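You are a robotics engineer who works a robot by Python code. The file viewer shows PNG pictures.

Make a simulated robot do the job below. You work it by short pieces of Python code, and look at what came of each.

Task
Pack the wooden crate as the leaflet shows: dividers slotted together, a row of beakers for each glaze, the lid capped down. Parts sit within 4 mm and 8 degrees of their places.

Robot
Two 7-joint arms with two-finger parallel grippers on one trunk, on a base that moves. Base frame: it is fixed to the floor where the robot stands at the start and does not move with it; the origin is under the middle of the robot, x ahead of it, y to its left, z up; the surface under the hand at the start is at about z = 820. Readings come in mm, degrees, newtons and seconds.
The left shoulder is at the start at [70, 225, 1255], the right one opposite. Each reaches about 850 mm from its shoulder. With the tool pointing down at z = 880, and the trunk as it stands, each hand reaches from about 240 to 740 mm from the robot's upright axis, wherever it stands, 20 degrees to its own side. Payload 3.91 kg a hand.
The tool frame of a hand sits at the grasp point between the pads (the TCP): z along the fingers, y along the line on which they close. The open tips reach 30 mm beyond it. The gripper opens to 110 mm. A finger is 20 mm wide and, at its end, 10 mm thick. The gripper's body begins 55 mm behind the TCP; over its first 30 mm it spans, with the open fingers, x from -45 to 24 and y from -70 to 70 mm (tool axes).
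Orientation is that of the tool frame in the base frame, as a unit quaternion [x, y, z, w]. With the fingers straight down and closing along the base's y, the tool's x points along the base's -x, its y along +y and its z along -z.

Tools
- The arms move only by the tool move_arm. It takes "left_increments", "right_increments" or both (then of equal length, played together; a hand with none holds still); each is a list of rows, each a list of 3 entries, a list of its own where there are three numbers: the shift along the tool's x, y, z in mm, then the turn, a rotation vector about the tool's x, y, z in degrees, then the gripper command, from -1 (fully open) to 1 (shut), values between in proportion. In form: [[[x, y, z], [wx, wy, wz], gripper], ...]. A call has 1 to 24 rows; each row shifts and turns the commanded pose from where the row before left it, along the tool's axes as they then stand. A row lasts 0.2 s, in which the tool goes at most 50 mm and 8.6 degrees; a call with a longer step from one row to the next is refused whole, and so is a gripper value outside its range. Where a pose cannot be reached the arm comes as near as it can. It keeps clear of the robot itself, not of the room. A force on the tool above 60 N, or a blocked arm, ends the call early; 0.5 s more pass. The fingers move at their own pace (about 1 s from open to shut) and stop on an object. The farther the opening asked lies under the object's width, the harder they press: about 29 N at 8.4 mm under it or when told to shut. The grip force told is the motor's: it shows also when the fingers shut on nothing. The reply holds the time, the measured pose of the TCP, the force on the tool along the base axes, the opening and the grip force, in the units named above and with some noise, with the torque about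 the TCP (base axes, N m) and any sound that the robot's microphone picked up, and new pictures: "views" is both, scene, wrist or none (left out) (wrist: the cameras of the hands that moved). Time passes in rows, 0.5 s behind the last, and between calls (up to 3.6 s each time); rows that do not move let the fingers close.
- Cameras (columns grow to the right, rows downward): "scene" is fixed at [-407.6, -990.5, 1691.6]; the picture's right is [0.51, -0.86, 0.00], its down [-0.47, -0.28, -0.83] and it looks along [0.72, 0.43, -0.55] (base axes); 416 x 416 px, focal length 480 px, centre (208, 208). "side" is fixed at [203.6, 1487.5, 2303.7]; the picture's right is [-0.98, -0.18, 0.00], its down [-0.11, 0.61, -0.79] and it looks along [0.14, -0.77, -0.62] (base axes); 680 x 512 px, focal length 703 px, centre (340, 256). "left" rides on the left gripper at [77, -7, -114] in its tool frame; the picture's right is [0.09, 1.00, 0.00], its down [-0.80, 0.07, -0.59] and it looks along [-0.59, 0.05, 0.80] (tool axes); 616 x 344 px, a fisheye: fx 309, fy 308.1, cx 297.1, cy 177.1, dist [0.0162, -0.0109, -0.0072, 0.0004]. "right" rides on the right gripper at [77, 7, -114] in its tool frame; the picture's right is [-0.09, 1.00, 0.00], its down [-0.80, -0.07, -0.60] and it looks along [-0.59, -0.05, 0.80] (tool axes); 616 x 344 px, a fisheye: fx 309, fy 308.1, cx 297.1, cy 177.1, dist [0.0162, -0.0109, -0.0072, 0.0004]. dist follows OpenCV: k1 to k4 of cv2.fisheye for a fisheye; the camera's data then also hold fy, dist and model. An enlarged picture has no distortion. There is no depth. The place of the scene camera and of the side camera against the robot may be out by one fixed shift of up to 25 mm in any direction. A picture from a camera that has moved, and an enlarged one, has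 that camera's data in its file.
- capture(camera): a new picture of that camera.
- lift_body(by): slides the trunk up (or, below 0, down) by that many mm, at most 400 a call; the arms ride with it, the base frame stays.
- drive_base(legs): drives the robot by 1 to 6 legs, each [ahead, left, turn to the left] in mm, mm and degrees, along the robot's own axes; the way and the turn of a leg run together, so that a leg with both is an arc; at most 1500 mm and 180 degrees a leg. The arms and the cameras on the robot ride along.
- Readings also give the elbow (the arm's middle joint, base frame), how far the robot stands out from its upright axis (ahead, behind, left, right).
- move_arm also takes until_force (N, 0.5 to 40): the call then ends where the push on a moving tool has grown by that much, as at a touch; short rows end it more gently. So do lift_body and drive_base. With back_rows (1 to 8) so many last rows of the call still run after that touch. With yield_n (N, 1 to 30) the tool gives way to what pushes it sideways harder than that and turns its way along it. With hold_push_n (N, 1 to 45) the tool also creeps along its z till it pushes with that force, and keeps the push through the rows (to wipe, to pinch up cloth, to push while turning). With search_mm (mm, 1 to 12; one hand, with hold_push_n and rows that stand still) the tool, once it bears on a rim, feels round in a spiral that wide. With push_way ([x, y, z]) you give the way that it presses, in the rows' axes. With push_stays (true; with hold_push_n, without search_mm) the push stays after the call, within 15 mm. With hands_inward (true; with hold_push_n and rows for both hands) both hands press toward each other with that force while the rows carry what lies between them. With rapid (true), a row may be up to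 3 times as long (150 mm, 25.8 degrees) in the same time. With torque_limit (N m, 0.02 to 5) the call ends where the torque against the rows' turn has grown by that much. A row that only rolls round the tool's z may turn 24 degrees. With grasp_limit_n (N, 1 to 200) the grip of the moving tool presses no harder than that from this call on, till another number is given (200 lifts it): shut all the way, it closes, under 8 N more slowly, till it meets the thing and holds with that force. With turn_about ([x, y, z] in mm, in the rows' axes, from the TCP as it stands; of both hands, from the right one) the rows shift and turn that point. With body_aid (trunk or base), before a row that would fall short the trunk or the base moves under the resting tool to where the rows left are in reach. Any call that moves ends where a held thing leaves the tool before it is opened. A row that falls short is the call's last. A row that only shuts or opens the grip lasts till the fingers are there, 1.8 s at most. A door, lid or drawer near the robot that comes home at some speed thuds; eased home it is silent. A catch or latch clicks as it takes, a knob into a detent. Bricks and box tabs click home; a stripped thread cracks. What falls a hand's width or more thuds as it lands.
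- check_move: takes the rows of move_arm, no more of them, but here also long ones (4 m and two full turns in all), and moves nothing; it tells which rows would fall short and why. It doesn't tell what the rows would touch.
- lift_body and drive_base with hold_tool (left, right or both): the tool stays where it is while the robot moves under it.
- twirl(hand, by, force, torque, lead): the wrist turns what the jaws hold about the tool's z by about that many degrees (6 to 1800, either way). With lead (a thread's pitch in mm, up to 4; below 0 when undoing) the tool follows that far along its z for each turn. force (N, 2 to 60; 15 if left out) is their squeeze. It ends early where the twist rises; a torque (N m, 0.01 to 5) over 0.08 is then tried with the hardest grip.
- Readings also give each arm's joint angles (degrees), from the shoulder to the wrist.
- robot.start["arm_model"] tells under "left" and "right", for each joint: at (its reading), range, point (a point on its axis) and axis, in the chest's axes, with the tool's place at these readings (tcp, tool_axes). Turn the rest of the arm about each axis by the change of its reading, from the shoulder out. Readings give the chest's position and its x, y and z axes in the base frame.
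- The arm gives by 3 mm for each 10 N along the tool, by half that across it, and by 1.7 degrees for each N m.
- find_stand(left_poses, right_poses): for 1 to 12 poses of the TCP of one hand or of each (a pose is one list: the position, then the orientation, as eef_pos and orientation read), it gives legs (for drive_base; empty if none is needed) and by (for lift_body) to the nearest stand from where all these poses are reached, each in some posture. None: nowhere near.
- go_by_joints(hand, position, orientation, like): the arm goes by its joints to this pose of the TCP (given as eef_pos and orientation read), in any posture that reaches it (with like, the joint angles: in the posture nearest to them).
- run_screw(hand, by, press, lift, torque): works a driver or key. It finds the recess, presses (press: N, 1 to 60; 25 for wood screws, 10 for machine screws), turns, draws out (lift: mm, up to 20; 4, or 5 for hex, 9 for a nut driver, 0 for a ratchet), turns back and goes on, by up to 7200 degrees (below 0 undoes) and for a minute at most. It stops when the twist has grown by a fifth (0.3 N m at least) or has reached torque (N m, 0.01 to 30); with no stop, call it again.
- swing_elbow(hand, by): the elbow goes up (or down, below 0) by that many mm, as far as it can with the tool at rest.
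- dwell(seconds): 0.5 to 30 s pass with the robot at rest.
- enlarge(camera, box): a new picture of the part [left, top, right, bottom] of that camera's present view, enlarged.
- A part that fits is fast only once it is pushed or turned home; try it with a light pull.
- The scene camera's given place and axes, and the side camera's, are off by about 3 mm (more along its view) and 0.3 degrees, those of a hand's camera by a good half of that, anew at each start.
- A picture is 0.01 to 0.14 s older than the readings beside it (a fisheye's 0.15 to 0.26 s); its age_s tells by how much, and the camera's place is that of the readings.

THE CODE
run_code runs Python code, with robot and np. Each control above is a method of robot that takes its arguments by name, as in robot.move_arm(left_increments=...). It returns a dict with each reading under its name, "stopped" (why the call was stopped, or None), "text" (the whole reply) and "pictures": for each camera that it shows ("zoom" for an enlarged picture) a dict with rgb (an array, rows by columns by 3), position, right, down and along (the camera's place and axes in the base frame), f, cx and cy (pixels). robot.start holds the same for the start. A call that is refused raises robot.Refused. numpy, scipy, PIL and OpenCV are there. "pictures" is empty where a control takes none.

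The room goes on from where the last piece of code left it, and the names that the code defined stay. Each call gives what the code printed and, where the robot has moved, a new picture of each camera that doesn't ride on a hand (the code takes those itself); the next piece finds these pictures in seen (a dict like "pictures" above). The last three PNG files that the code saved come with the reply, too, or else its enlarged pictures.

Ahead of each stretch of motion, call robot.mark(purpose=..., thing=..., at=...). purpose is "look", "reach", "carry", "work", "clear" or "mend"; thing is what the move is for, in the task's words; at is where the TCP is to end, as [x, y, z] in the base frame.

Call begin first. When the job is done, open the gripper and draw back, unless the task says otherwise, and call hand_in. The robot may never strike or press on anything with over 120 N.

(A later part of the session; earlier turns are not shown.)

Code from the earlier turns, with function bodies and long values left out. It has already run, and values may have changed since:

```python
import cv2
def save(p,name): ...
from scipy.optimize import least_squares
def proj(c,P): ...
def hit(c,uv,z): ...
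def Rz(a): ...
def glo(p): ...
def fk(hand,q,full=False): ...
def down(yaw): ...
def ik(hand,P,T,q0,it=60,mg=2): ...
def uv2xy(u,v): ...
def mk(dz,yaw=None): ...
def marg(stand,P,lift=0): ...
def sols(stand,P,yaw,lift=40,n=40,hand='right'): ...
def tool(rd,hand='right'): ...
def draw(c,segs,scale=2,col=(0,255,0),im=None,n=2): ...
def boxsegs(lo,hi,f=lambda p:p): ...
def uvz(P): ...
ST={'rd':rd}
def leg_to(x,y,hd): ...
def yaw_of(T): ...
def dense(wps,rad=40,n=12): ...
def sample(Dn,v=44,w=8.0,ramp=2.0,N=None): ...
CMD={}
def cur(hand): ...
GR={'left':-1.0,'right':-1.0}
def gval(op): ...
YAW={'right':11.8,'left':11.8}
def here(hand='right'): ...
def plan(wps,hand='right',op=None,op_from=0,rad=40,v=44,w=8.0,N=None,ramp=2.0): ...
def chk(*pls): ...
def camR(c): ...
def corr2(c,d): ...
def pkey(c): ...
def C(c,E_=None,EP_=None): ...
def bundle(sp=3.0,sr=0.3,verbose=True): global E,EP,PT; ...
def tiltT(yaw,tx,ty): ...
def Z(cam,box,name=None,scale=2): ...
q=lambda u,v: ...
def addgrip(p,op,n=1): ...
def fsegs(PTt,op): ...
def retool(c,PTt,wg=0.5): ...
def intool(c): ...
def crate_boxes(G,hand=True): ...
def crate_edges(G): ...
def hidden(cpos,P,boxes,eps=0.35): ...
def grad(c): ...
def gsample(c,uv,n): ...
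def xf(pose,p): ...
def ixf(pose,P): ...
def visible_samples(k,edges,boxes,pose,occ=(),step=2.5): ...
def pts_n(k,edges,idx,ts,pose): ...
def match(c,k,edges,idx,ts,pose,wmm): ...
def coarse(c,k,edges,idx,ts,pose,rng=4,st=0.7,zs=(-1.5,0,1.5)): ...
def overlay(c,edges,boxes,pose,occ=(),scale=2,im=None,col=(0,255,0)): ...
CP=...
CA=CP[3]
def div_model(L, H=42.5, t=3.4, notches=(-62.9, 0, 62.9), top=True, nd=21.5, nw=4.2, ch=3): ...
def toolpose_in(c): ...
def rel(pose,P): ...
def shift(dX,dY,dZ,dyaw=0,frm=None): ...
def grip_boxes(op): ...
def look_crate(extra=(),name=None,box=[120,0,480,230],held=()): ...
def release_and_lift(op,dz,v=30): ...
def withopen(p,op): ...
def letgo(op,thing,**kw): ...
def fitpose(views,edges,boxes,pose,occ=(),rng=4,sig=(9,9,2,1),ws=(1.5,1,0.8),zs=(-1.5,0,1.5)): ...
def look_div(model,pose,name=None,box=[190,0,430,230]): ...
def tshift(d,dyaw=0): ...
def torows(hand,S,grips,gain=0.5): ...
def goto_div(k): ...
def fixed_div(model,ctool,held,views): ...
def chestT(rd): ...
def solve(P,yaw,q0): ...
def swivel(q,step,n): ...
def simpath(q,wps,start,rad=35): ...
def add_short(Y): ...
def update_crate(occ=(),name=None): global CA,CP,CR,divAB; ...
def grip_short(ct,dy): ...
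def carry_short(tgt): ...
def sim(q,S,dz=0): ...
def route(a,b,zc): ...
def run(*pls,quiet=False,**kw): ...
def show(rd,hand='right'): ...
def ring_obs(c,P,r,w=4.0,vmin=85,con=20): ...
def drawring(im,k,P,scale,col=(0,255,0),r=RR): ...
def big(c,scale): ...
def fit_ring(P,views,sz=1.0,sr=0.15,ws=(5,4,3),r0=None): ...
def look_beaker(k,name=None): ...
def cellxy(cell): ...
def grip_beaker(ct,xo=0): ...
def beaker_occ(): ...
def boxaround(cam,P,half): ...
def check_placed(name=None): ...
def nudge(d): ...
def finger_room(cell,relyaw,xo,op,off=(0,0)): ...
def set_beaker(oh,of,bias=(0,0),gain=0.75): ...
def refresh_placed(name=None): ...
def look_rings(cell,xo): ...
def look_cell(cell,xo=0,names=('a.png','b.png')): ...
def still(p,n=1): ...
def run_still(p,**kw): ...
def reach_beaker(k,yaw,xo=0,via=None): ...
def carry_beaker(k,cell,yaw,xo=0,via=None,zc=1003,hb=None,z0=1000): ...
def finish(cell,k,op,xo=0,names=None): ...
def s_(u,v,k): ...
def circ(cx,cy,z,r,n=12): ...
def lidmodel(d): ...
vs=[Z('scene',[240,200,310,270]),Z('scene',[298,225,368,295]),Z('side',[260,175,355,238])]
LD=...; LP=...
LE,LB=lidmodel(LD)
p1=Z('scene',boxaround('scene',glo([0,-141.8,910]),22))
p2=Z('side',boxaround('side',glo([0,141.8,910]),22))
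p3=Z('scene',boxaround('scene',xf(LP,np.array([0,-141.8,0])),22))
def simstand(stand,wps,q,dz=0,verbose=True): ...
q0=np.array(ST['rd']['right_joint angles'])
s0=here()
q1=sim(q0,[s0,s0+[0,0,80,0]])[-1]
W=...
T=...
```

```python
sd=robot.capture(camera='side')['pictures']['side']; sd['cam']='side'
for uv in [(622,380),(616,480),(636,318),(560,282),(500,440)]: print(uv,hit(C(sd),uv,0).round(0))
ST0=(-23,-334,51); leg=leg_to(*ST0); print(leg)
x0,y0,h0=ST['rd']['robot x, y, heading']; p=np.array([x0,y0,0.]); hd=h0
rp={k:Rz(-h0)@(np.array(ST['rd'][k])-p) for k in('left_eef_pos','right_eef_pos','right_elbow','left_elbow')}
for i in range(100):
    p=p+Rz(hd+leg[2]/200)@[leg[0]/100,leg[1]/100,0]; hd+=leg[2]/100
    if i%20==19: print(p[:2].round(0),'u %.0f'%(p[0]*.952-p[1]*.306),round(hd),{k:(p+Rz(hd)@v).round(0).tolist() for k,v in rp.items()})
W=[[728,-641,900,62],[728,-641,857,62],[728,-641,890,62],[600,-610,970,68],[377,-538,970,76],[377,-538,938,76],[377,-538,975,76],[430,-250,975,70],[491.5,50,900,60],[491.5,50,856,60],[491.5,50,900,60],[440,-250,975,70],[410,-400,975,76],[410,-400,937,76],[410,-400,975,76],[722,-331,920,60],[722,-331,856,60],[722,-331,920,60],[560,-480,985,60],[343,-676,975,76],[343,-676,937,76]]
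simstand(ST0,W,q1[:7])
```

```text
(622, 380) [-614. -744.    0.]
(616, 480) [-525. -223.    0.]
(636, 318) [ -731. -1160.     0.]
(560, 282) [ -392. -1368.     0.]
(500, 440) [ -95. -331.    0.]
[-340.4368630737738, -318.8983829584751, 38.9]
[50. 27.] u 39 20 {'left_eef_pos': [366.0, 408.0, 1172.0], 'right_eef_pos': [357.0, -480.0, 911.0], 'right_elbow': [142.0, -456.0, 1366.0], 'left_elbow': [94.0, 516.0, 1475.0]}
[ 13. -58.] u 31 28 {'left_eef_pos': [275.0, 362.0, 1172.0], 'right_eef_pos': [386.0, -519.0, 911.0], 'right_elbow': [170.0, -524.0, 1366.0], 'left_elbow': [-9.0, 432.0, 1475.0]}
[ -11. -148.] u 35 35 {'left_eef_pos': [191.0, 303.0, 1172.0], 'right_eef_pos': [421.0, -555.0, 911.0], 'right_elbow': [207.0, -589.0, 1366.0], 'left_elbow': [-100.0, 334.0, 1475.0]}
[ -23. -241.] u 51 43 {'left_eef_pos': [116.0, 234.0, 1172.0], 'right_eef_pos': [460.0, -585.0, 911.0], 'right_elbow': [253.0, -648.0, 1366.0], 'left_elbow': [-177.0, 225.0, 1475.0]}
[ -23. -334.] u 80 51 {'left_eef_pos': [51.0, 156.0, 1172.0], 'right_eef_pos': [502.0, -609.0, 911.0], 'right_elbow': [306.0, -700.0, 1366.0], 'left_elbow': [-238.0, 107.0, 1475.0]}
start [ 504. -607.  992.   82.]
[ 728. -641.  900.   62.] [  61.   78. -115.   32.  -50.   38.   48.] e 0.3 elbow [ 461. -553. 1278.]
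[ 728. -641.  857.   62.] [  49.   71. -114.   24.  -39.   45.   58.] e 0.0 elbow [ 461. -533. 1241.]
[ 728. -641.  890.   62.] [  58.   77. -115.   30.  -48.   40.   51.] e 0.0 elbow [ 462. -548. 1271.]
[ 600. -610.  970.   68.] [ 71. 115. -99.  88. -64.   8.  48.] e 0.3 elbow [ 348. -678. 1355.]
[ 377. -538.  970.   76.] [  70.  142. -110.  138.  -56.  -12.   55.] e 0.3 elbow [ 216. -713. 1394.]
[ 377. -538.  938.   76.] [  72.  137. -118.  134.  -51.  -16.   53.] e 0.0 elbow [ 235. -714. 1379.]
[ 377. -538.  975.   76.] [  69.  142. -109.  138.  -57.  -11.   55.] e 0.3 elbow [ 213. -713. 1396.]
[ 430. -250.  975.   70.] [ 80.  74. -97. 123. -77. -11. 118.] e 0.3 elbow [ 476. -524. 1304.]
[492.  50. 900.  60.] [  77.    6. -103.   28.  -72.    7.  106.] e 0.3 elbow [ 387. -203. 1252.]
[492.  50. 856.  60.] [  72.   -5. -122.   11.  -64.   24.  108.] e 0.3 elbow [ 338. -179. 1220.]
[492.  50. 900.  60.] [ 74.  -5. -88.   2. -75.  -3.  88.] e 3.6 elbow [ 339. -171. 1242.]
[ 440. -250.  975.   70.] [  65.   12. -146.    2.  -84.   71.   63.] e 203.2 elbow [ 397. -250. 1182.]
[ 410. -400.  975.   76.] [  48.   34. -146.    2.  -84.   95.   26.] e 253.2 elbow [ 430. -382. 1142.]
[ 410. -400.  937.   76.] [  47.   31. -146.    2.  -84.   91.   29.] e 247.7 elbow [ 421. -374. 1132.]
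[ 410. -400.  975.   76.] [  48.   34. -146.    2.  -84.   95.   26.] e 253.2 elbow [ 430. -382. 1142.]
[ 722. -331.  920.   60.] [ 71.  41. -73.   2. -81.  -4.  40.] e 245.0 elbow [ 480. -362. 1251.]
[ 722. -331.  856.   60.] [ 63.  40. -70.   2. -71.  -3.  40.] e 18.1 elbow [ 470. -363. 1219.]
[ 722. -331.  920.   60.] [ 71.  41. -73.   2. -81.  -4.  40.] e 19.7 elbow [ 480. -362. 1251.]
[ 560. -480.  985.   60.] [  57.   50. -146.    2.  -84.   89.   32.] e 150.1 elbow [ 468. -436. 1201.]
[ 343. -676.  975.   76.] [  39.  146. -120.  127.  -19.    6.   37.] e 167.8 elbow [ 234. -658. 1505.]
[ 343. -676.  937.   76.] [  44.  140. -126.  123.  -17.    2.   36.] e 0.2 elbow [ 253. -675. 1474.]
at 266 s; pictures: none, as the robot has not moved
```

```python
def joints_at(stand,P,qs,dz=0):
    x,y,hd=stand; cR=Rz(hd); cp_=np.array([x,y,1322.4+dz])+cR@[3,-1.2,0]
    return [ik('right',cR.T@(np.array(s[:3])-cp_),cR.T@down(s[3]),q,mg=0.5,it=120) for s,q in zip(P,qs)]
P=[[728,-641,857,62],[377,-538,968,76],[491.5,50,856,60],[410,-400,965,76],[722,-331,856,60],[343,-676,965,76]]
qs=[[55,75,-114,40,-42,40,55],[70,140,-110,135,-56,-12,55],[75,10,-102,40,-68,2,105],[73,111,-98,136,-69,-14,84],[67,54,-98,45,-62,11,66],[42,140,-120,122,-19,6,35]]
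res=[]
for u in (65,75,85):
  for v in range(-340,-230,15):
    for hd in range(38,58,3):
        xy=uv2xy(u,v); r=joints_at((*xy,hd),P,qs)
        if max(e for q,e in r)<0.5: res.append((min(r[0][0][3],r[2][0][3]),u,v,hd,*xy.round(0),r[0][0][3],r[2][0][3],r[1][0][3],r[1][0][1],r[3][0][3],r[5][0][1]))
res.sort(reverse=True)
for r in res[:25]: print(np.round(r).astype(int).tolist())
```

```text
[34, 85, -310, 56, -14, -321, 34, 43, 138, 146, 140, 146]
[34, 85, -295, 56, -9, -307, 34, 50, 137, 146, 140, 146]
[33, 85, -280, 56, -5, -293, 33, 56, 136, 146, 141, 146]
[33, 85, -325, 56, -18, -335, 34, 33, 138, 146, 139, 146]
[32, 85, -265, 56, 0, -278, 32, 61, 135, 146, 141, 146]
[31, 85, -295, 53, -9, -307, 31, 44, 137, 146, 140, 146]
[31, 85, -310, 53, -14, -321, 31, 35, 138, 146, 139, 146]
[31, 85, -280, 53, -5, -293, 31, 51, 136, 146, 140, 146]
[31, 85, -265, 53, 0, -278, 31, 57, 135, 146, 141, 146]
[30, 85, -250, 53, 5, -264, 30, 62, 134, 146, 141, 146]
[29, 85, -250, 56, 5, -264, 29, 66, 133, 146, 141, 146]
[28, 85, -235, 53, 9, -250, 28, 67, 133, 145, 141, 146]
[28, 85, -295, 50, -9, -307, 28, 37, 137, 146, 139, 145]
[28, 85, -280, 50, -5, -293, 28, 45, 136, 146, 140, 145]
[27, 85, -265, 50, 0, -278, 27, 52, 136, 146, 140, 146]
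[27, 75, -310, 56, -23, -318, 27, 41, 136, 146, 138, 146]
[27, 85, -250, 50, 5, -264, 27, 58, 135, 146, 140, 145]
[27, 75, -295, 56, -19, -304, 27, 49, 135, 146, 139, 146]
[27, 75, -325, 56, -28, -332, 27, 31, 136, 146, 137, 146]
[26, 85, -235, 50, 9, -250, 26, 63, 134, 146, 141, 145]
[26, 75, -280, 56, -14, -290, 26, 55, 134, 146, 139, 146]
[25, 85, -295, 47, -9, -307, 25, 27, 137, 141, 138, 144]
[25, 85, -280, 47, -5, -293, 25, 38, 137, 144, 139, 144]
[24, 85, -310, 50, -14, -321, 28, 24, 138, 143, 138, 145]
[24, 85, -265, 47, 0, -278, 24, 46, 136, 146, 139, 144]
at 266 s; pictures: none, as the robot has not moved
```

```python
ST0=(-12,-299,51); simstand(ST0,W,q1[:7]); print(leg_to(*ST0))
```

```text
start [ 515. -572.  992.   82.]
[ 728. -641.  900.   62.] [  60.   81. -119.   33.  -44.   43.   51.] e 0.3 elbow [ 466. -531. 1282.]
[ 728. -641.  857.   62.] [  45.   74. -117.   26.  -29.   48.   64.] e 0.0 elbow [ 466. -516. 1247.]
[ 728. -641.  890.   62.] [  57.   80. -120.   32.  -40.   44.   55.] e 0.0 elbow [ 466. -528. 1277.]
[ 600. -610.  970.   68.] [  72.  118. -101.   87.  -63.   10.   43.] e 0.3 elbow [ 344. -651. 1358.]
[ 377. -538.  970.   76.] [  63.  146. -112.  136.  -49.   -8.   47.] e 0.3 elbow [ 208. -670. 1424.]
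[ 377. -538.  938.   76.] [  66.  142. -119.  132.  -44.  -12.   45.] e 0.0 elbow [ 228. -675. 1405.]
[ 377. -538.  975.   76.] [  61.  146. -110.  137.  -47.   -7.   48.] e 0.3 elbow [ 212. -666. 1434.]
[ 430. -250.  975.   70.] [ 72.  82. -90. 128. -77. -13. 116.] e 0.3 elbow [ 471. -525. 1304.]
[492.  50. 900.  60.] [ 74.  19. -94.  49. -74.  -5. 111.] e 0.3 elbow [ 442. -219. 1245.]
[492.  50. 856.  60.] [ 71.  15. -96.  41. -69.  -4. 107.] e 0.3 elbow [ 426. -208. 1225.]
[492.  50. 900.  60.] [ 74.  19. -94.  49. -74.  -5. 111.] e 0.1 elbow [ 442. -219. 1245.]
[ 440. -250.  975.   70.] [ 72.  82. -90. 127. -77. -12. 114.] e 0.3 elbow [ 471. -526. 1305.]
[ 410. -400.  975.   76.] [ 66. 118. -97. 140. -62. -14.  83.] e 0.3 elbow [ 349. -647. 1371.]
[ 410. -400.  937.   76.] [  64.  113. -104.  135.  -54.  -18.   80.] e 0.0 elbow [ 370. -635. 1362.]
[ 410. -400.  975.   76.] [ 66. 118. -97. 140. -62. -14.  83.] e 0.0 elbow [ 348. -647. 1370.]
[ 722. -331.  920.   60.] [ 71.  70. -93.  57. -69.   6.  69.] e 0.3 elbow [ 491. -470. 1283.]
[ 722. -331.  856.   60.] [ 63.  63. -95.  47. -61.  10.  69.] e 0.2 elbow [ 492. -442. 1254.]
[ 722. -331.  920.   60.] [ 71.  70. -93.  57. -69.   6.  69.] e 0.1 elbow [ 491. -470. 1283.]
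[ 560. -480.  985.   60.] [ 69. 116. -93. 109. -67.   1.  74.] e 0.3 elbow [ 355. -645. 1362.]
[ 343. -676.  975.   76.] [  38.  146. -125.  122.  -16.   10.   33.] e 0.3 elbow [ 244. -623. 1505.]
[ 343. -676.  937.   76.] [  44.  140. -130.  118.  -14.    6.   33.] e 0.2 elbow [ 260. -641. 1474.]
[-312.2103446394108, -294.3590129415941, 38.9]
at 266 s; pictures: none, as the robot has not moved
```

```python
s0=here(); tgt=s0+[0,0,76,0]
robot.mark(purpose='clear',thing='brown beaker',at=[float(v) for v in tgt[:3]])
p=plan([tgt],v=22,ramp=2); chk(p); run(p)
a=Z('scene',[145,235,290,360],'a.png',2.2); b=Z('side',[352,185,440,255],'b.png',1.4)
```

```text
6 rows; every row is in reach
t 267.7 pos [ 333.7 -439.   985.6] yaw 42.82 tilt [-0.04  0.11] F [-0.5, 1.0, 0.0] open 57.5 grip 0.0 q [  68.  132. -100.  112.  -60.    4.   38.] chest z 1323.6
    err [ 0.1 -2.2 -1.5] yaw err 0.00
at 268 s; pictures: scene, side, a.png, b.png
```

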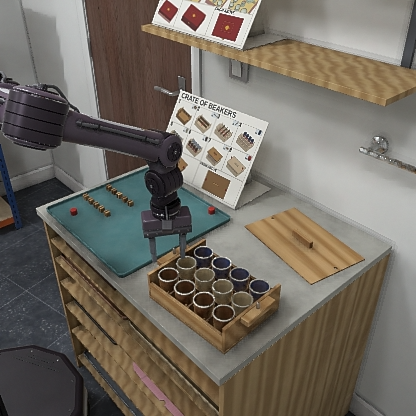

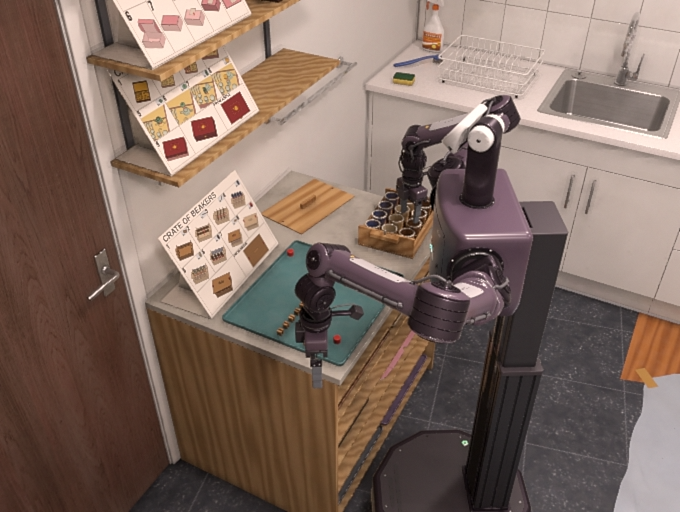

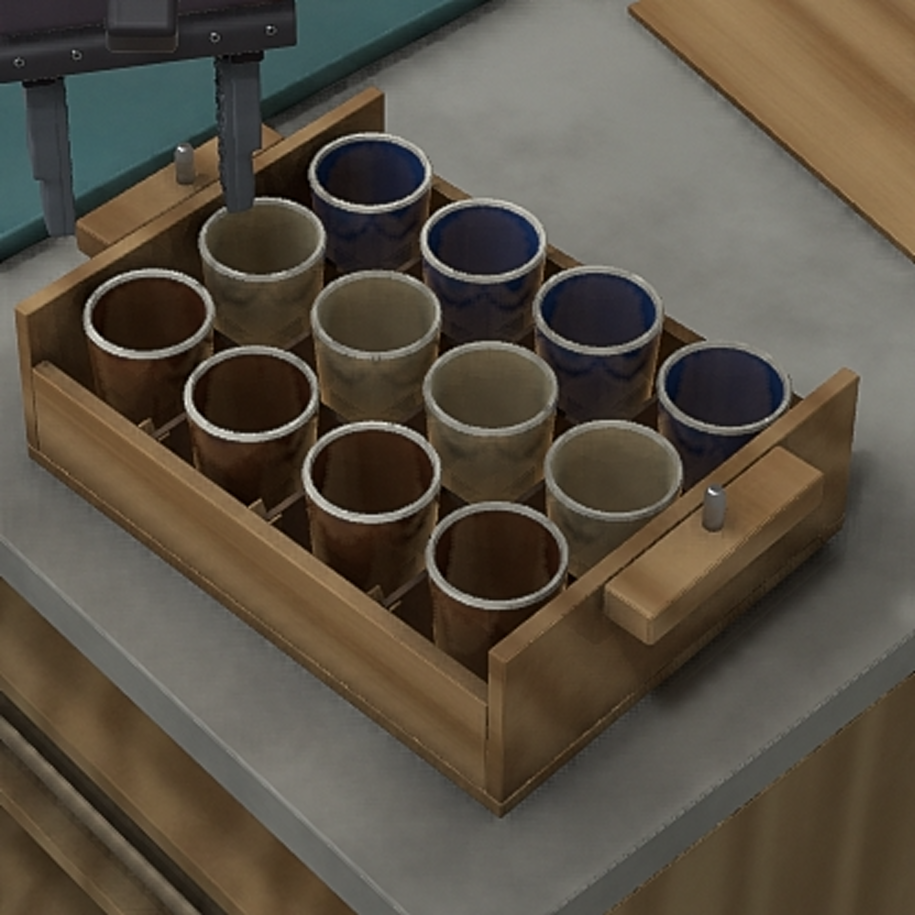

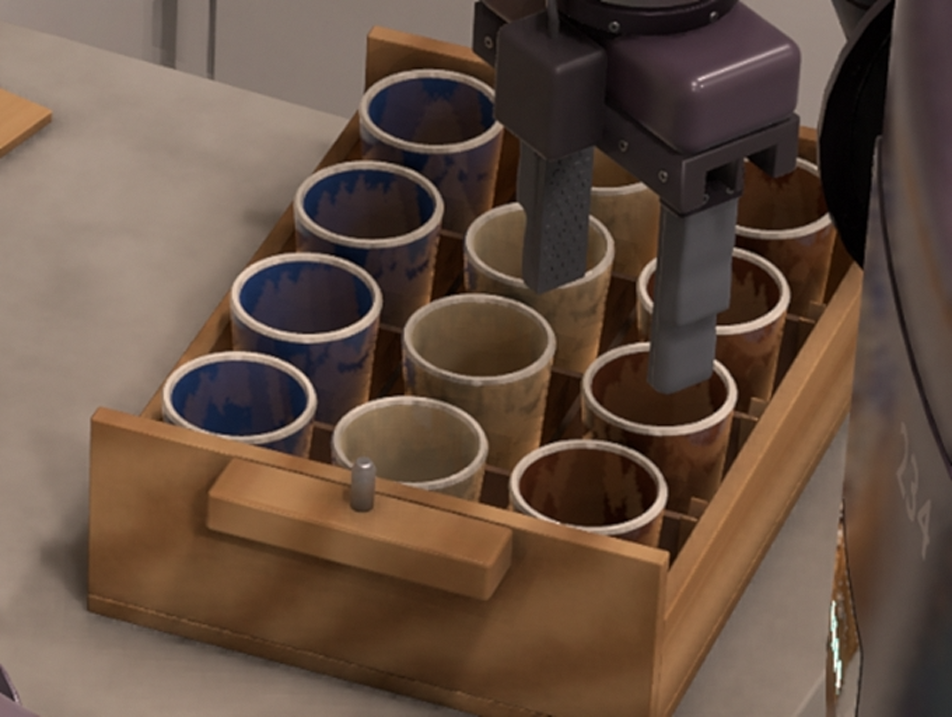

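```python
update_crate(occ=beaker_occ())
out=check_placed('a.png')
# pins: zoomed pictures from both cameras, for later reference
pz={}
for nm,yy in (('L',141.8),('R',-141.8)):
    for cam in ('scene','side'):
        g=glo([0,yy,912]); uv=None
        z=Z(cam,boxaround(cam,g,18 if cam=='scene' else 12)); pz[nm,cam]=z
ims=[]
for k,z in pz.items():
    yy=141.8 if k[0]=='L' else -141.8; K=C(z); im=z['rgb'].copy()
    for zz,r in ((919.5,2.6),(900.7,4.1)):
        A=np.linspace(0,2*np.pi,16,endpoint=False); uv=proj(K,glo(np.c_[r*np.cos(A),yy+r*np.sin(A),np.full(16,zz)]))
        im=im if im.shape[0]>=800 else cv2.resize(im,None,fx=3,fy=3,interpolation=cv2.INTER_CUBIC)
        for u in (uv+.5)*3-.5: cv2.circle(im,(int(u[0]*16),int(u[1]*16)),16,(0,255,0),-1,cv2.LINE_AA,4)
    c0=((proj(K,glo([0,yy,910])[None])[0]+.5)*3).astype(int); ims.append(im[c0[1]-220:c0[1]+220,c0[0]-150:c0[0]+150])
save(np.hstack(ims),'b.png')
```

```text
crate (array([ 376.637, -538.274,    0.128,  -13.76 ]), 1931, 0.4)
{'F0': [-0.8, 0.5, np.float64(896.9), 96], 'F1': [0.1, -0.7, np.float64(896.7), 96], 'F2': [0.9, 0.2, np.float64(896.4), 96], 'F3': [1.3, -0.8, np.float64(896.5), 79], 'M0': [0.6, 1.6, np.float64(896.8), 87], 'M1': [0.4, -1.5, np.float64(896.7), 95], 'M2': [0.8, 0.0, np.float64(896.5), 85], 'M3': [0.6, 0.2, np.float64(896.7), 48], 'N3': [1.2, 1.7, np.float64(896.5), 63], 'N2': [-0.0, 1.1, np.float64(896.4), 80], 'N1': [-2.4, 1.0, np.float64(896.5), 89], 'N0': [0.5, 0.6, np.float64(896.5), 96]}
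at 268 s; pictures: a.png, b.png
```

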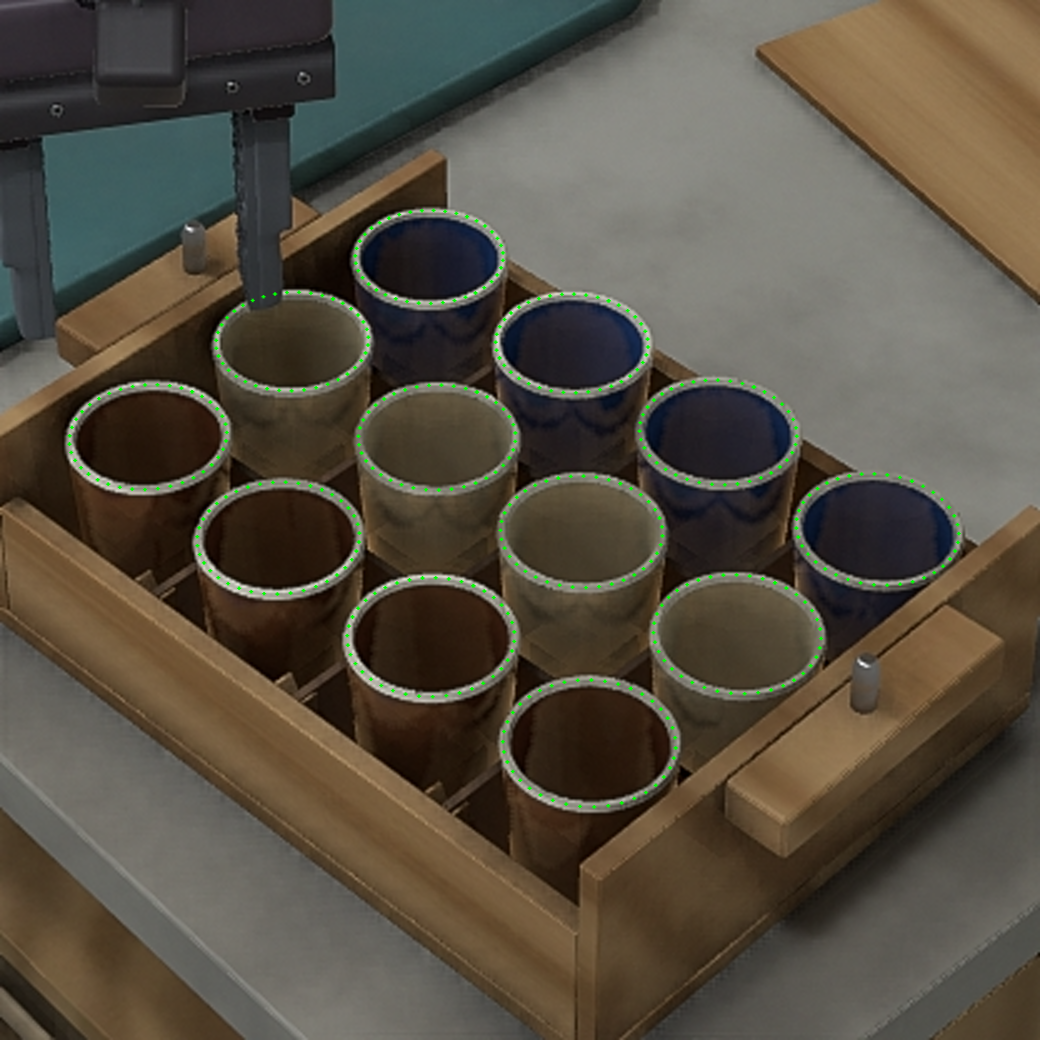

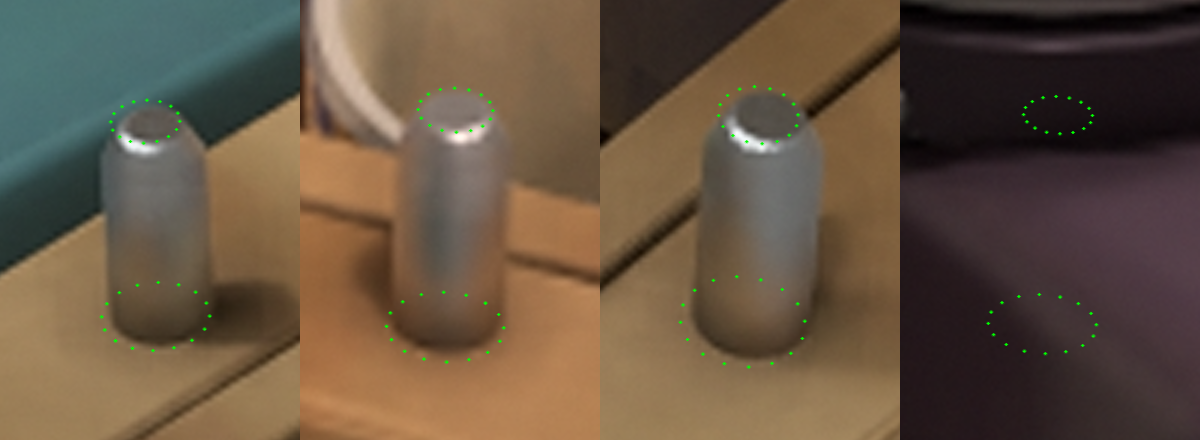

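```python
robot.mark(purpose='reach',thing='lid',at=[728.,-641.,857.])
y0=here()[3]; h0=ST['rd']['robot x, y, heading'][2]
rd=ST['rd']=robot.drive_base(legs=[leg_to(*ST0)]); print(rd['text'][:200])
dh=rd['robot x, y, heading'][2]-h0
for k in YAW: YAW[k]+=dh
CMD.clear(); show(rd); print(rd['robot x, y, heading'],here(),rd['left_eef_pos'])
```

```text
time_s: 270.8
left_eef_pos: [66.4, 193.9, 1172.4]
left_orientation: [-0.428, 0.904, 0.0, 0.0]
left_force: [0.5, -0.2, -0.1]
left_ft_torque: [-0.02, 0.0, -0.01]
left_opening: 110.0
left_grip_force: 0.0
t 270.8 pos [ 518.8 -572.3  986.1] yaw 81.81 tilt [-0.15  0.17] F [-0.1, -0.5, -0.5] open 57.5 grip 0.1 q [  68.  132. -100.  112.  -60.    4.   38.] chest z 1323.7
[-8.0, -295.8, 50.5] [ 518.8   -572.3    986.1     81.811] [66.4, 193.9, 1172.4]
at 271 s; pictures: scene, side
```

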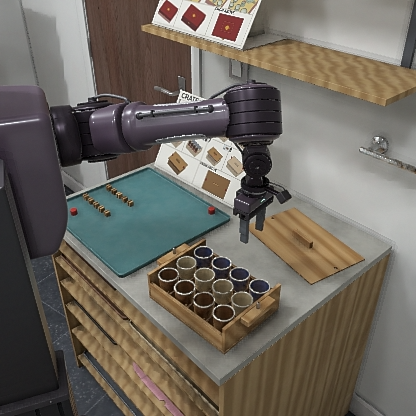

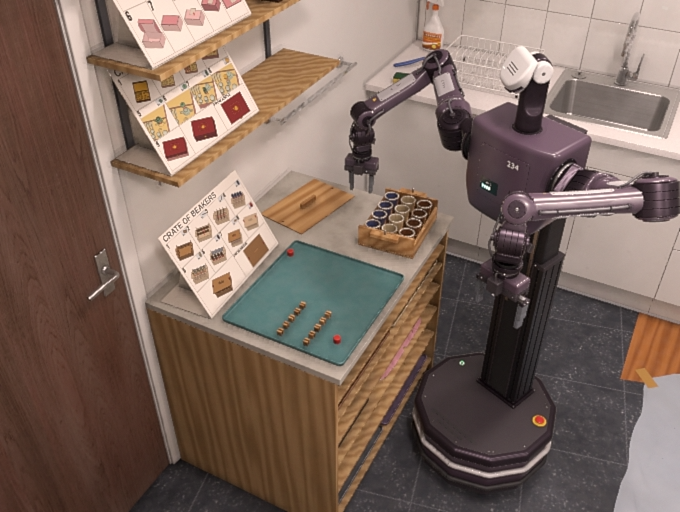

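```python
yg=LP[3]+90
p=plan([[LP[0]-8,LP[1]+2,915,yg],[LP[0],LP[1],884,yg]],op=36,rad=30,v=40); chk(p); run(p)
v=Z('right',[100,0,520,260]); PT_=toolpose_in(v)
oc=[(PT_,grip_boxes(36))]
r_=fitpose([v],LE,LB,LP,oc,rng=4,sig=(5,5,2,1),zs=(-3,-1.5,0,1.5,3)); print(r_)
save(overlay(v,LE,LB,r_[0],oc,1.5),'a.png')
print('handle in tool',(PT_[1].T@(r_[0][:3]-PT_[0])).round(2),'dyaw',r_[0][3]+90-here()[3])
a=Z('scene',boxaround('scene',LP[:3]+[0,0,30],60),'b.png',2); b=Z('side',boxaround('side',LP[:3]+[0,0,30],60),'c.png',1.3)
```

```text
9 rows; every row is in reach
t 273.6 pos [ 725.1 -640.3  884.8] yaw 61.75 tilt [-0.2  -0.12] F [0.3, -0.3, 0.1] open 36.4 grip 0.1 q [  55.   82. -115.   36.  -41.   41.   53.] chest z 1324.1
    err [-2.82  0.75  0.8 ] yaw err -0.05
(array([ 727.835, -643.315,  824.975,  -28.4  ]), 256, 0.28)
handle in tool [ 0.01 -3.11 59.98] dyaw -0.15037283601675
at 274 s; pictures: scene, side, a.png, b.png, c.png
```

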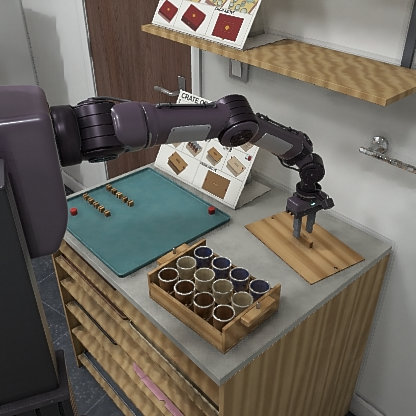

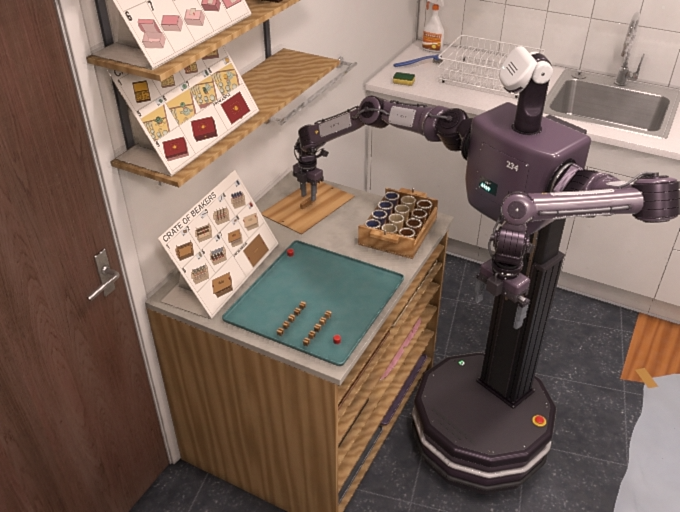

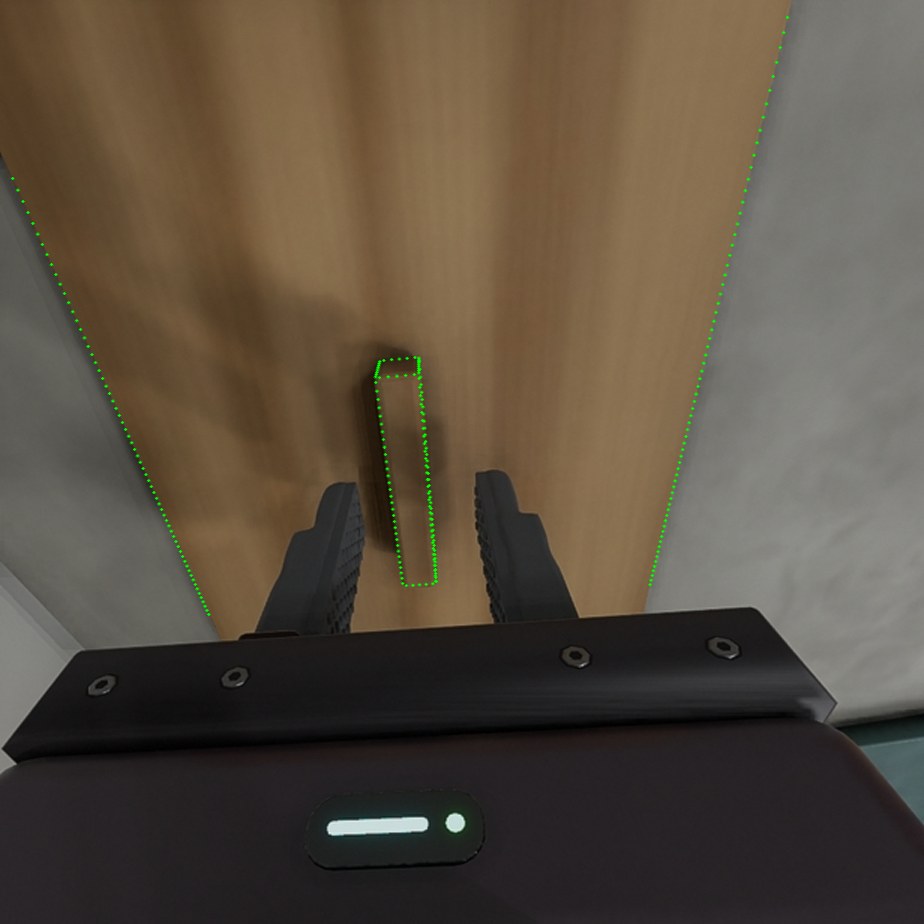

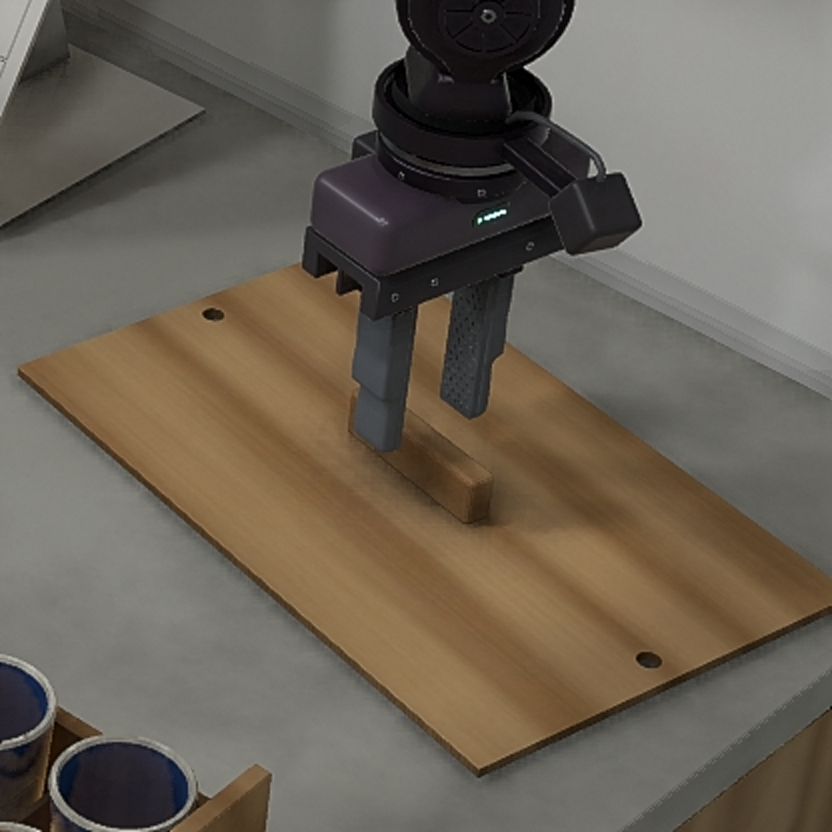

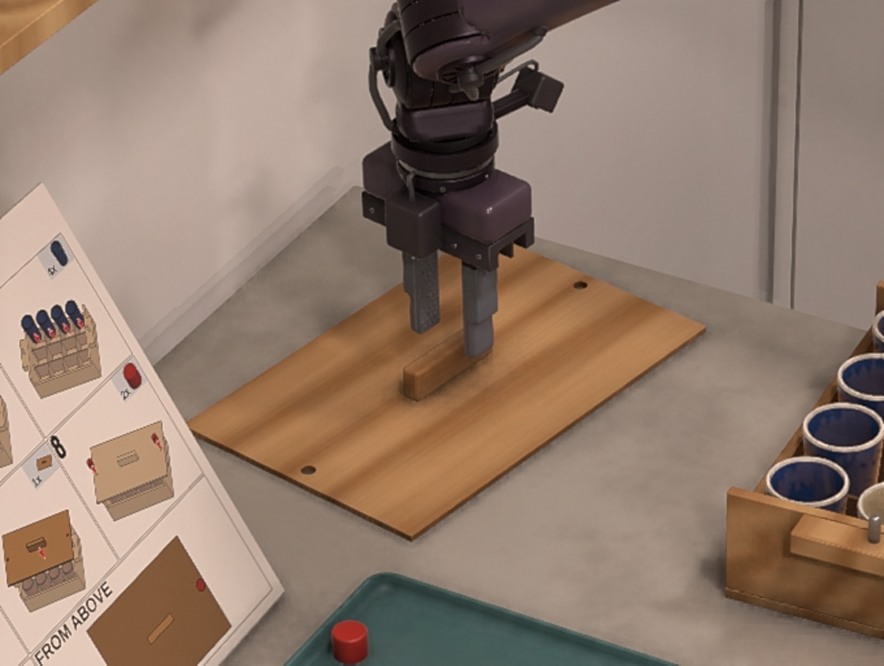

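```python
p=plan([tshift([0,-2.6,12],-0.1),tshift([0,-2.6,26.5],-0.1)],v=10,rad=8,ramp=1); run(p)
v=Z('right',[100,0,520,260]); PT_=toolpose_in(v); oc=[(PT_,grip_boxes(36))]
r_=fitpose([v],LE,LB,LP,oc,rng=4,sig=(5,5,2,1),zs=(-3,-1.5,0,1.5,3)); hin=PT_[1].T@(r_[0][:3]-PT_[0]); print(r_,hin.round(2))
assert abs(hin[1])<2.5 and abs(hin[0])<4 and 30.5<hin[2]<37
rd=ST['rd']=robot.move_arm(right_increments=[[[0,0,0],[0,0,0],1.0]],grasp_limit_n=200); GR['right']=1.0; show(rd)
a=Z('scene',boxaround('scene',LP[:3]+[0,0,20],40),'b.png',2)
```

```text
t 274.9 pos [ 728.1 -641.2  857.2] yaw 61.85 tilt [-0.1  -0.06] F [-0.3, 0.5, -1.1] open 36.4 grip 0.1 q [  45.   77. -114.   30.  -32.   46.   61.] chest z 1324.1
    err [ 0.71  0.33 -1.1 ] yaw err 0.20
(array([ 728.956, -643.187,  822.777,  -28.208]), 203, 0.31) [ 0.95 -1.37 34.7 ]
t 276.2 pos [ 728.2 -641.2  858.3] yaw 61.75 tilt [-0.35 -0.08] F [-0.3, -1.1, 0.3] open 13.5 grip 28.8 q [  45.   76. -114.   29.  -32.   46.   61.] chest z 1324.1
at 276 s; pictures: scene, side, b.png
```

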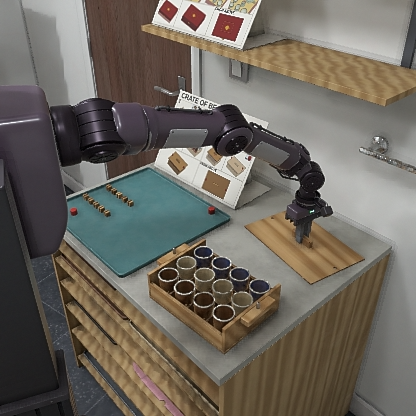

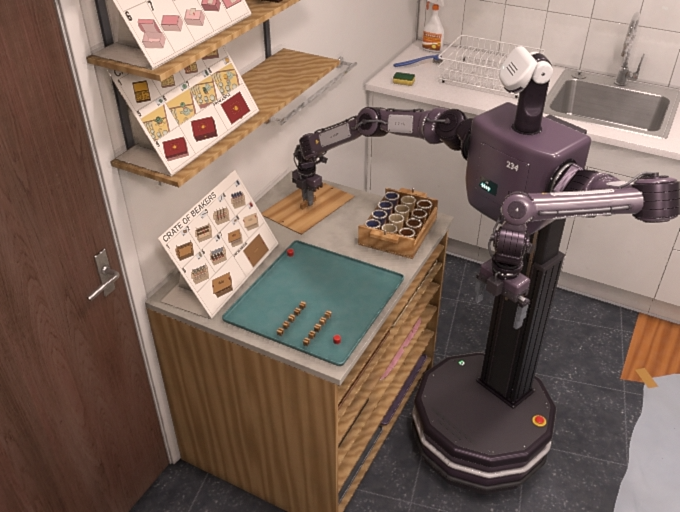

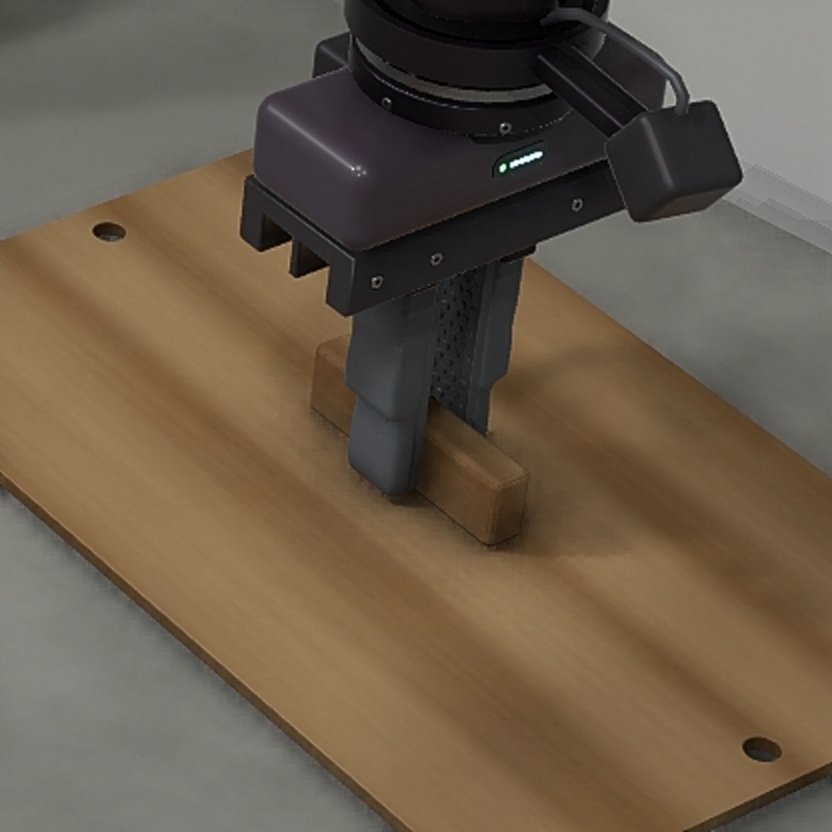

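```python
def lid_fixed(pose,views=None,sig=(5,5,3,1),rng=3):
    P_=pose[:3]
    vs=views or [Z('scene',boxaround('scene',xf(pose,np.array([0,-80.,0])),75)),Z('scene',boxaround('scene',xf(pose,np.array([0,80.,0])),75)),Z('side',boxaround('side',P_,120))]
    oc=[(tool(ST['rd']),grip_boxes(ST['rd']['right_opening']))]
    return fitpose(vs,LE,LB,pose,oc,rng=rng,sig=sig),vs,oc
r_,vs,oc=lid_fixed(LP); LP1=r_[0]; print(r_)
s0=here(); LIN=down(s0[3]).T@(LP1[:3]-s0[:3]); LDY=LP1[3]+90-s0[3]; print(LIN.round(2),LDY)
yp=CA+90-LDY; Pp=np.r_[CP[:2],900.7+LD[2]]-down(yp)@LIN; print(Pp,yp)
robot.mark(purpose='carry',thing='lid',at=[float(v) for v in Pp])
p=plan([s0+[0,0,45,0],[660,-622,980,66],[Pp[0]+25,Pp[1]-6,980,yp],[Pp[0],Pp[1],Pp[2]+28,yp]],rad=35,v=30,ramp=3); r=chk(p)
print(sim(np.array(ST['rd']['right_joint angles']),p['S'])[::6].round(0))
```

```text
(array([ 727.908, -639.883,  824.34 ,  -28.195]), 1873, 0.19)
[-1.02  0.88 33.96] 0.05400603017567107
[ 377.247 -539.476  939.077] 76.18623681737961
18 rows; every row is in reach
[[  46.   76. -114.   29.  -33.   46.   60.    0.]
 [  59.   84. -115.   37.  -45.   39.   49.    0.]
 [  70.   98. -107.   55.  -60.   22.   39.    0.]
 [  72.  111. -100.   74.  -66.   13.   40.    0.]
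 [  73.  120. -100.   90.  -65.    8.   43.    0.]
 [  73.  129. -102.  104.  -64.    4.   45.    0.]
 [  73.  137. -104.  116.  -62.    0.   46.    0.]
 [  72.  144. -107.  127.  -60.   -4.   46.    0.]
 [  63.  146. -111.  134.  -49.   -7.   46.    0.]]
at 276 s; pictures: scene, side, 484_zoom.png, 485_zoom.png, 486_zoom.png
```

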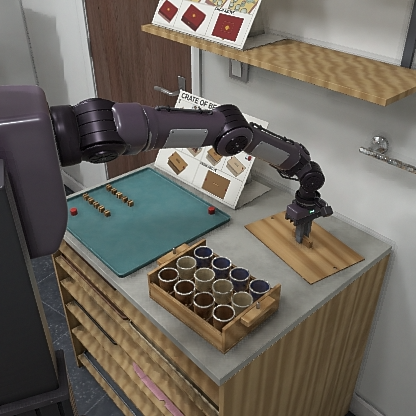

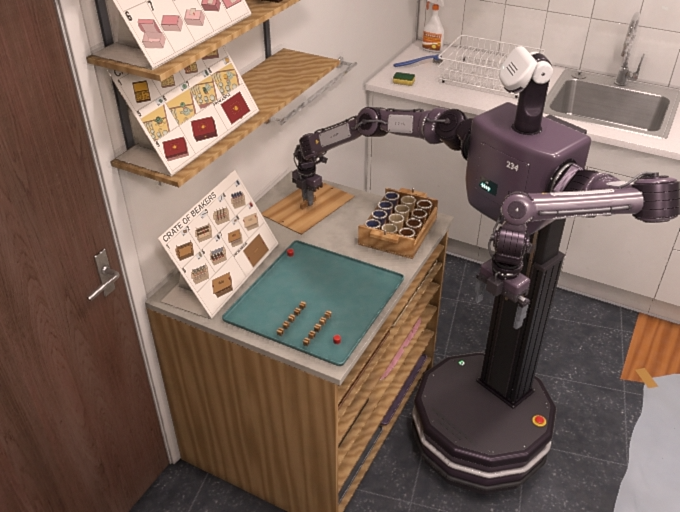

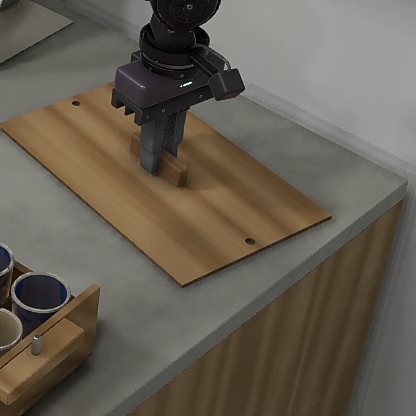

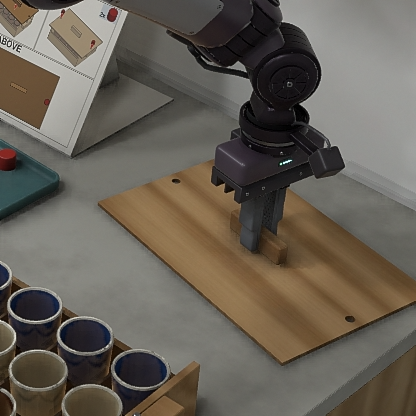

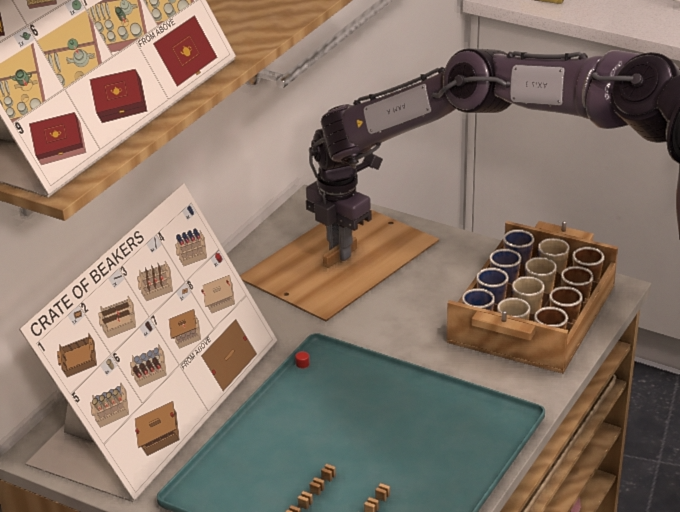

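```python
pz={}
for nm,yy in (('L',141.8),('R',-141.8)):
    for cam in ('scene','side'):
        g=glo([0,yy,915]); pz[nm,cam]=(boxaround(cam,g,20 if cam=='scene' else 14),); pz[nm,cam]+=(Z(cam,pz[nm,cam][0]),)
run(p)
s=here(); guess=np.r_[s[:3]+down(s[3])@LIN,s[3]-90+LDY]
r_,vs,oc=lid_fixed(guess); print(r_, 'rel crate',rel(CP,r_[0][:3]).round(2),r_[0][3]-CA)
a=Z('scene',[140,215,300,360]); b=Z('side',[345,170,450,255])
save(overlay(a,LE,LB,r_[0],oc,2.4),'a.png'); save(overlay(b,LE,LB,r_[0],oc,1.5),'b.png')
```

```text
t 280.9 pos [ 378.8 -538.7  963.7] yaw 76.19 tilt [ 0.23 -0.11] F [-0.9, 0.8, -1.9] open 13.5 grip 28.4 q [  61.  146. -114.  136.  -44.   -9.   45.] chest z 1323.2
    err [ 1.55  0.78 -3.38] yaw err 0.01
(array([ 379.006, -537.293,  930.313,  -13.781]), 1642, 0.33) rel crate [  2.07   1.52 930.31] -0.021042926347824675
at 281 s; pictures: scene, side, a.png, b.png
```

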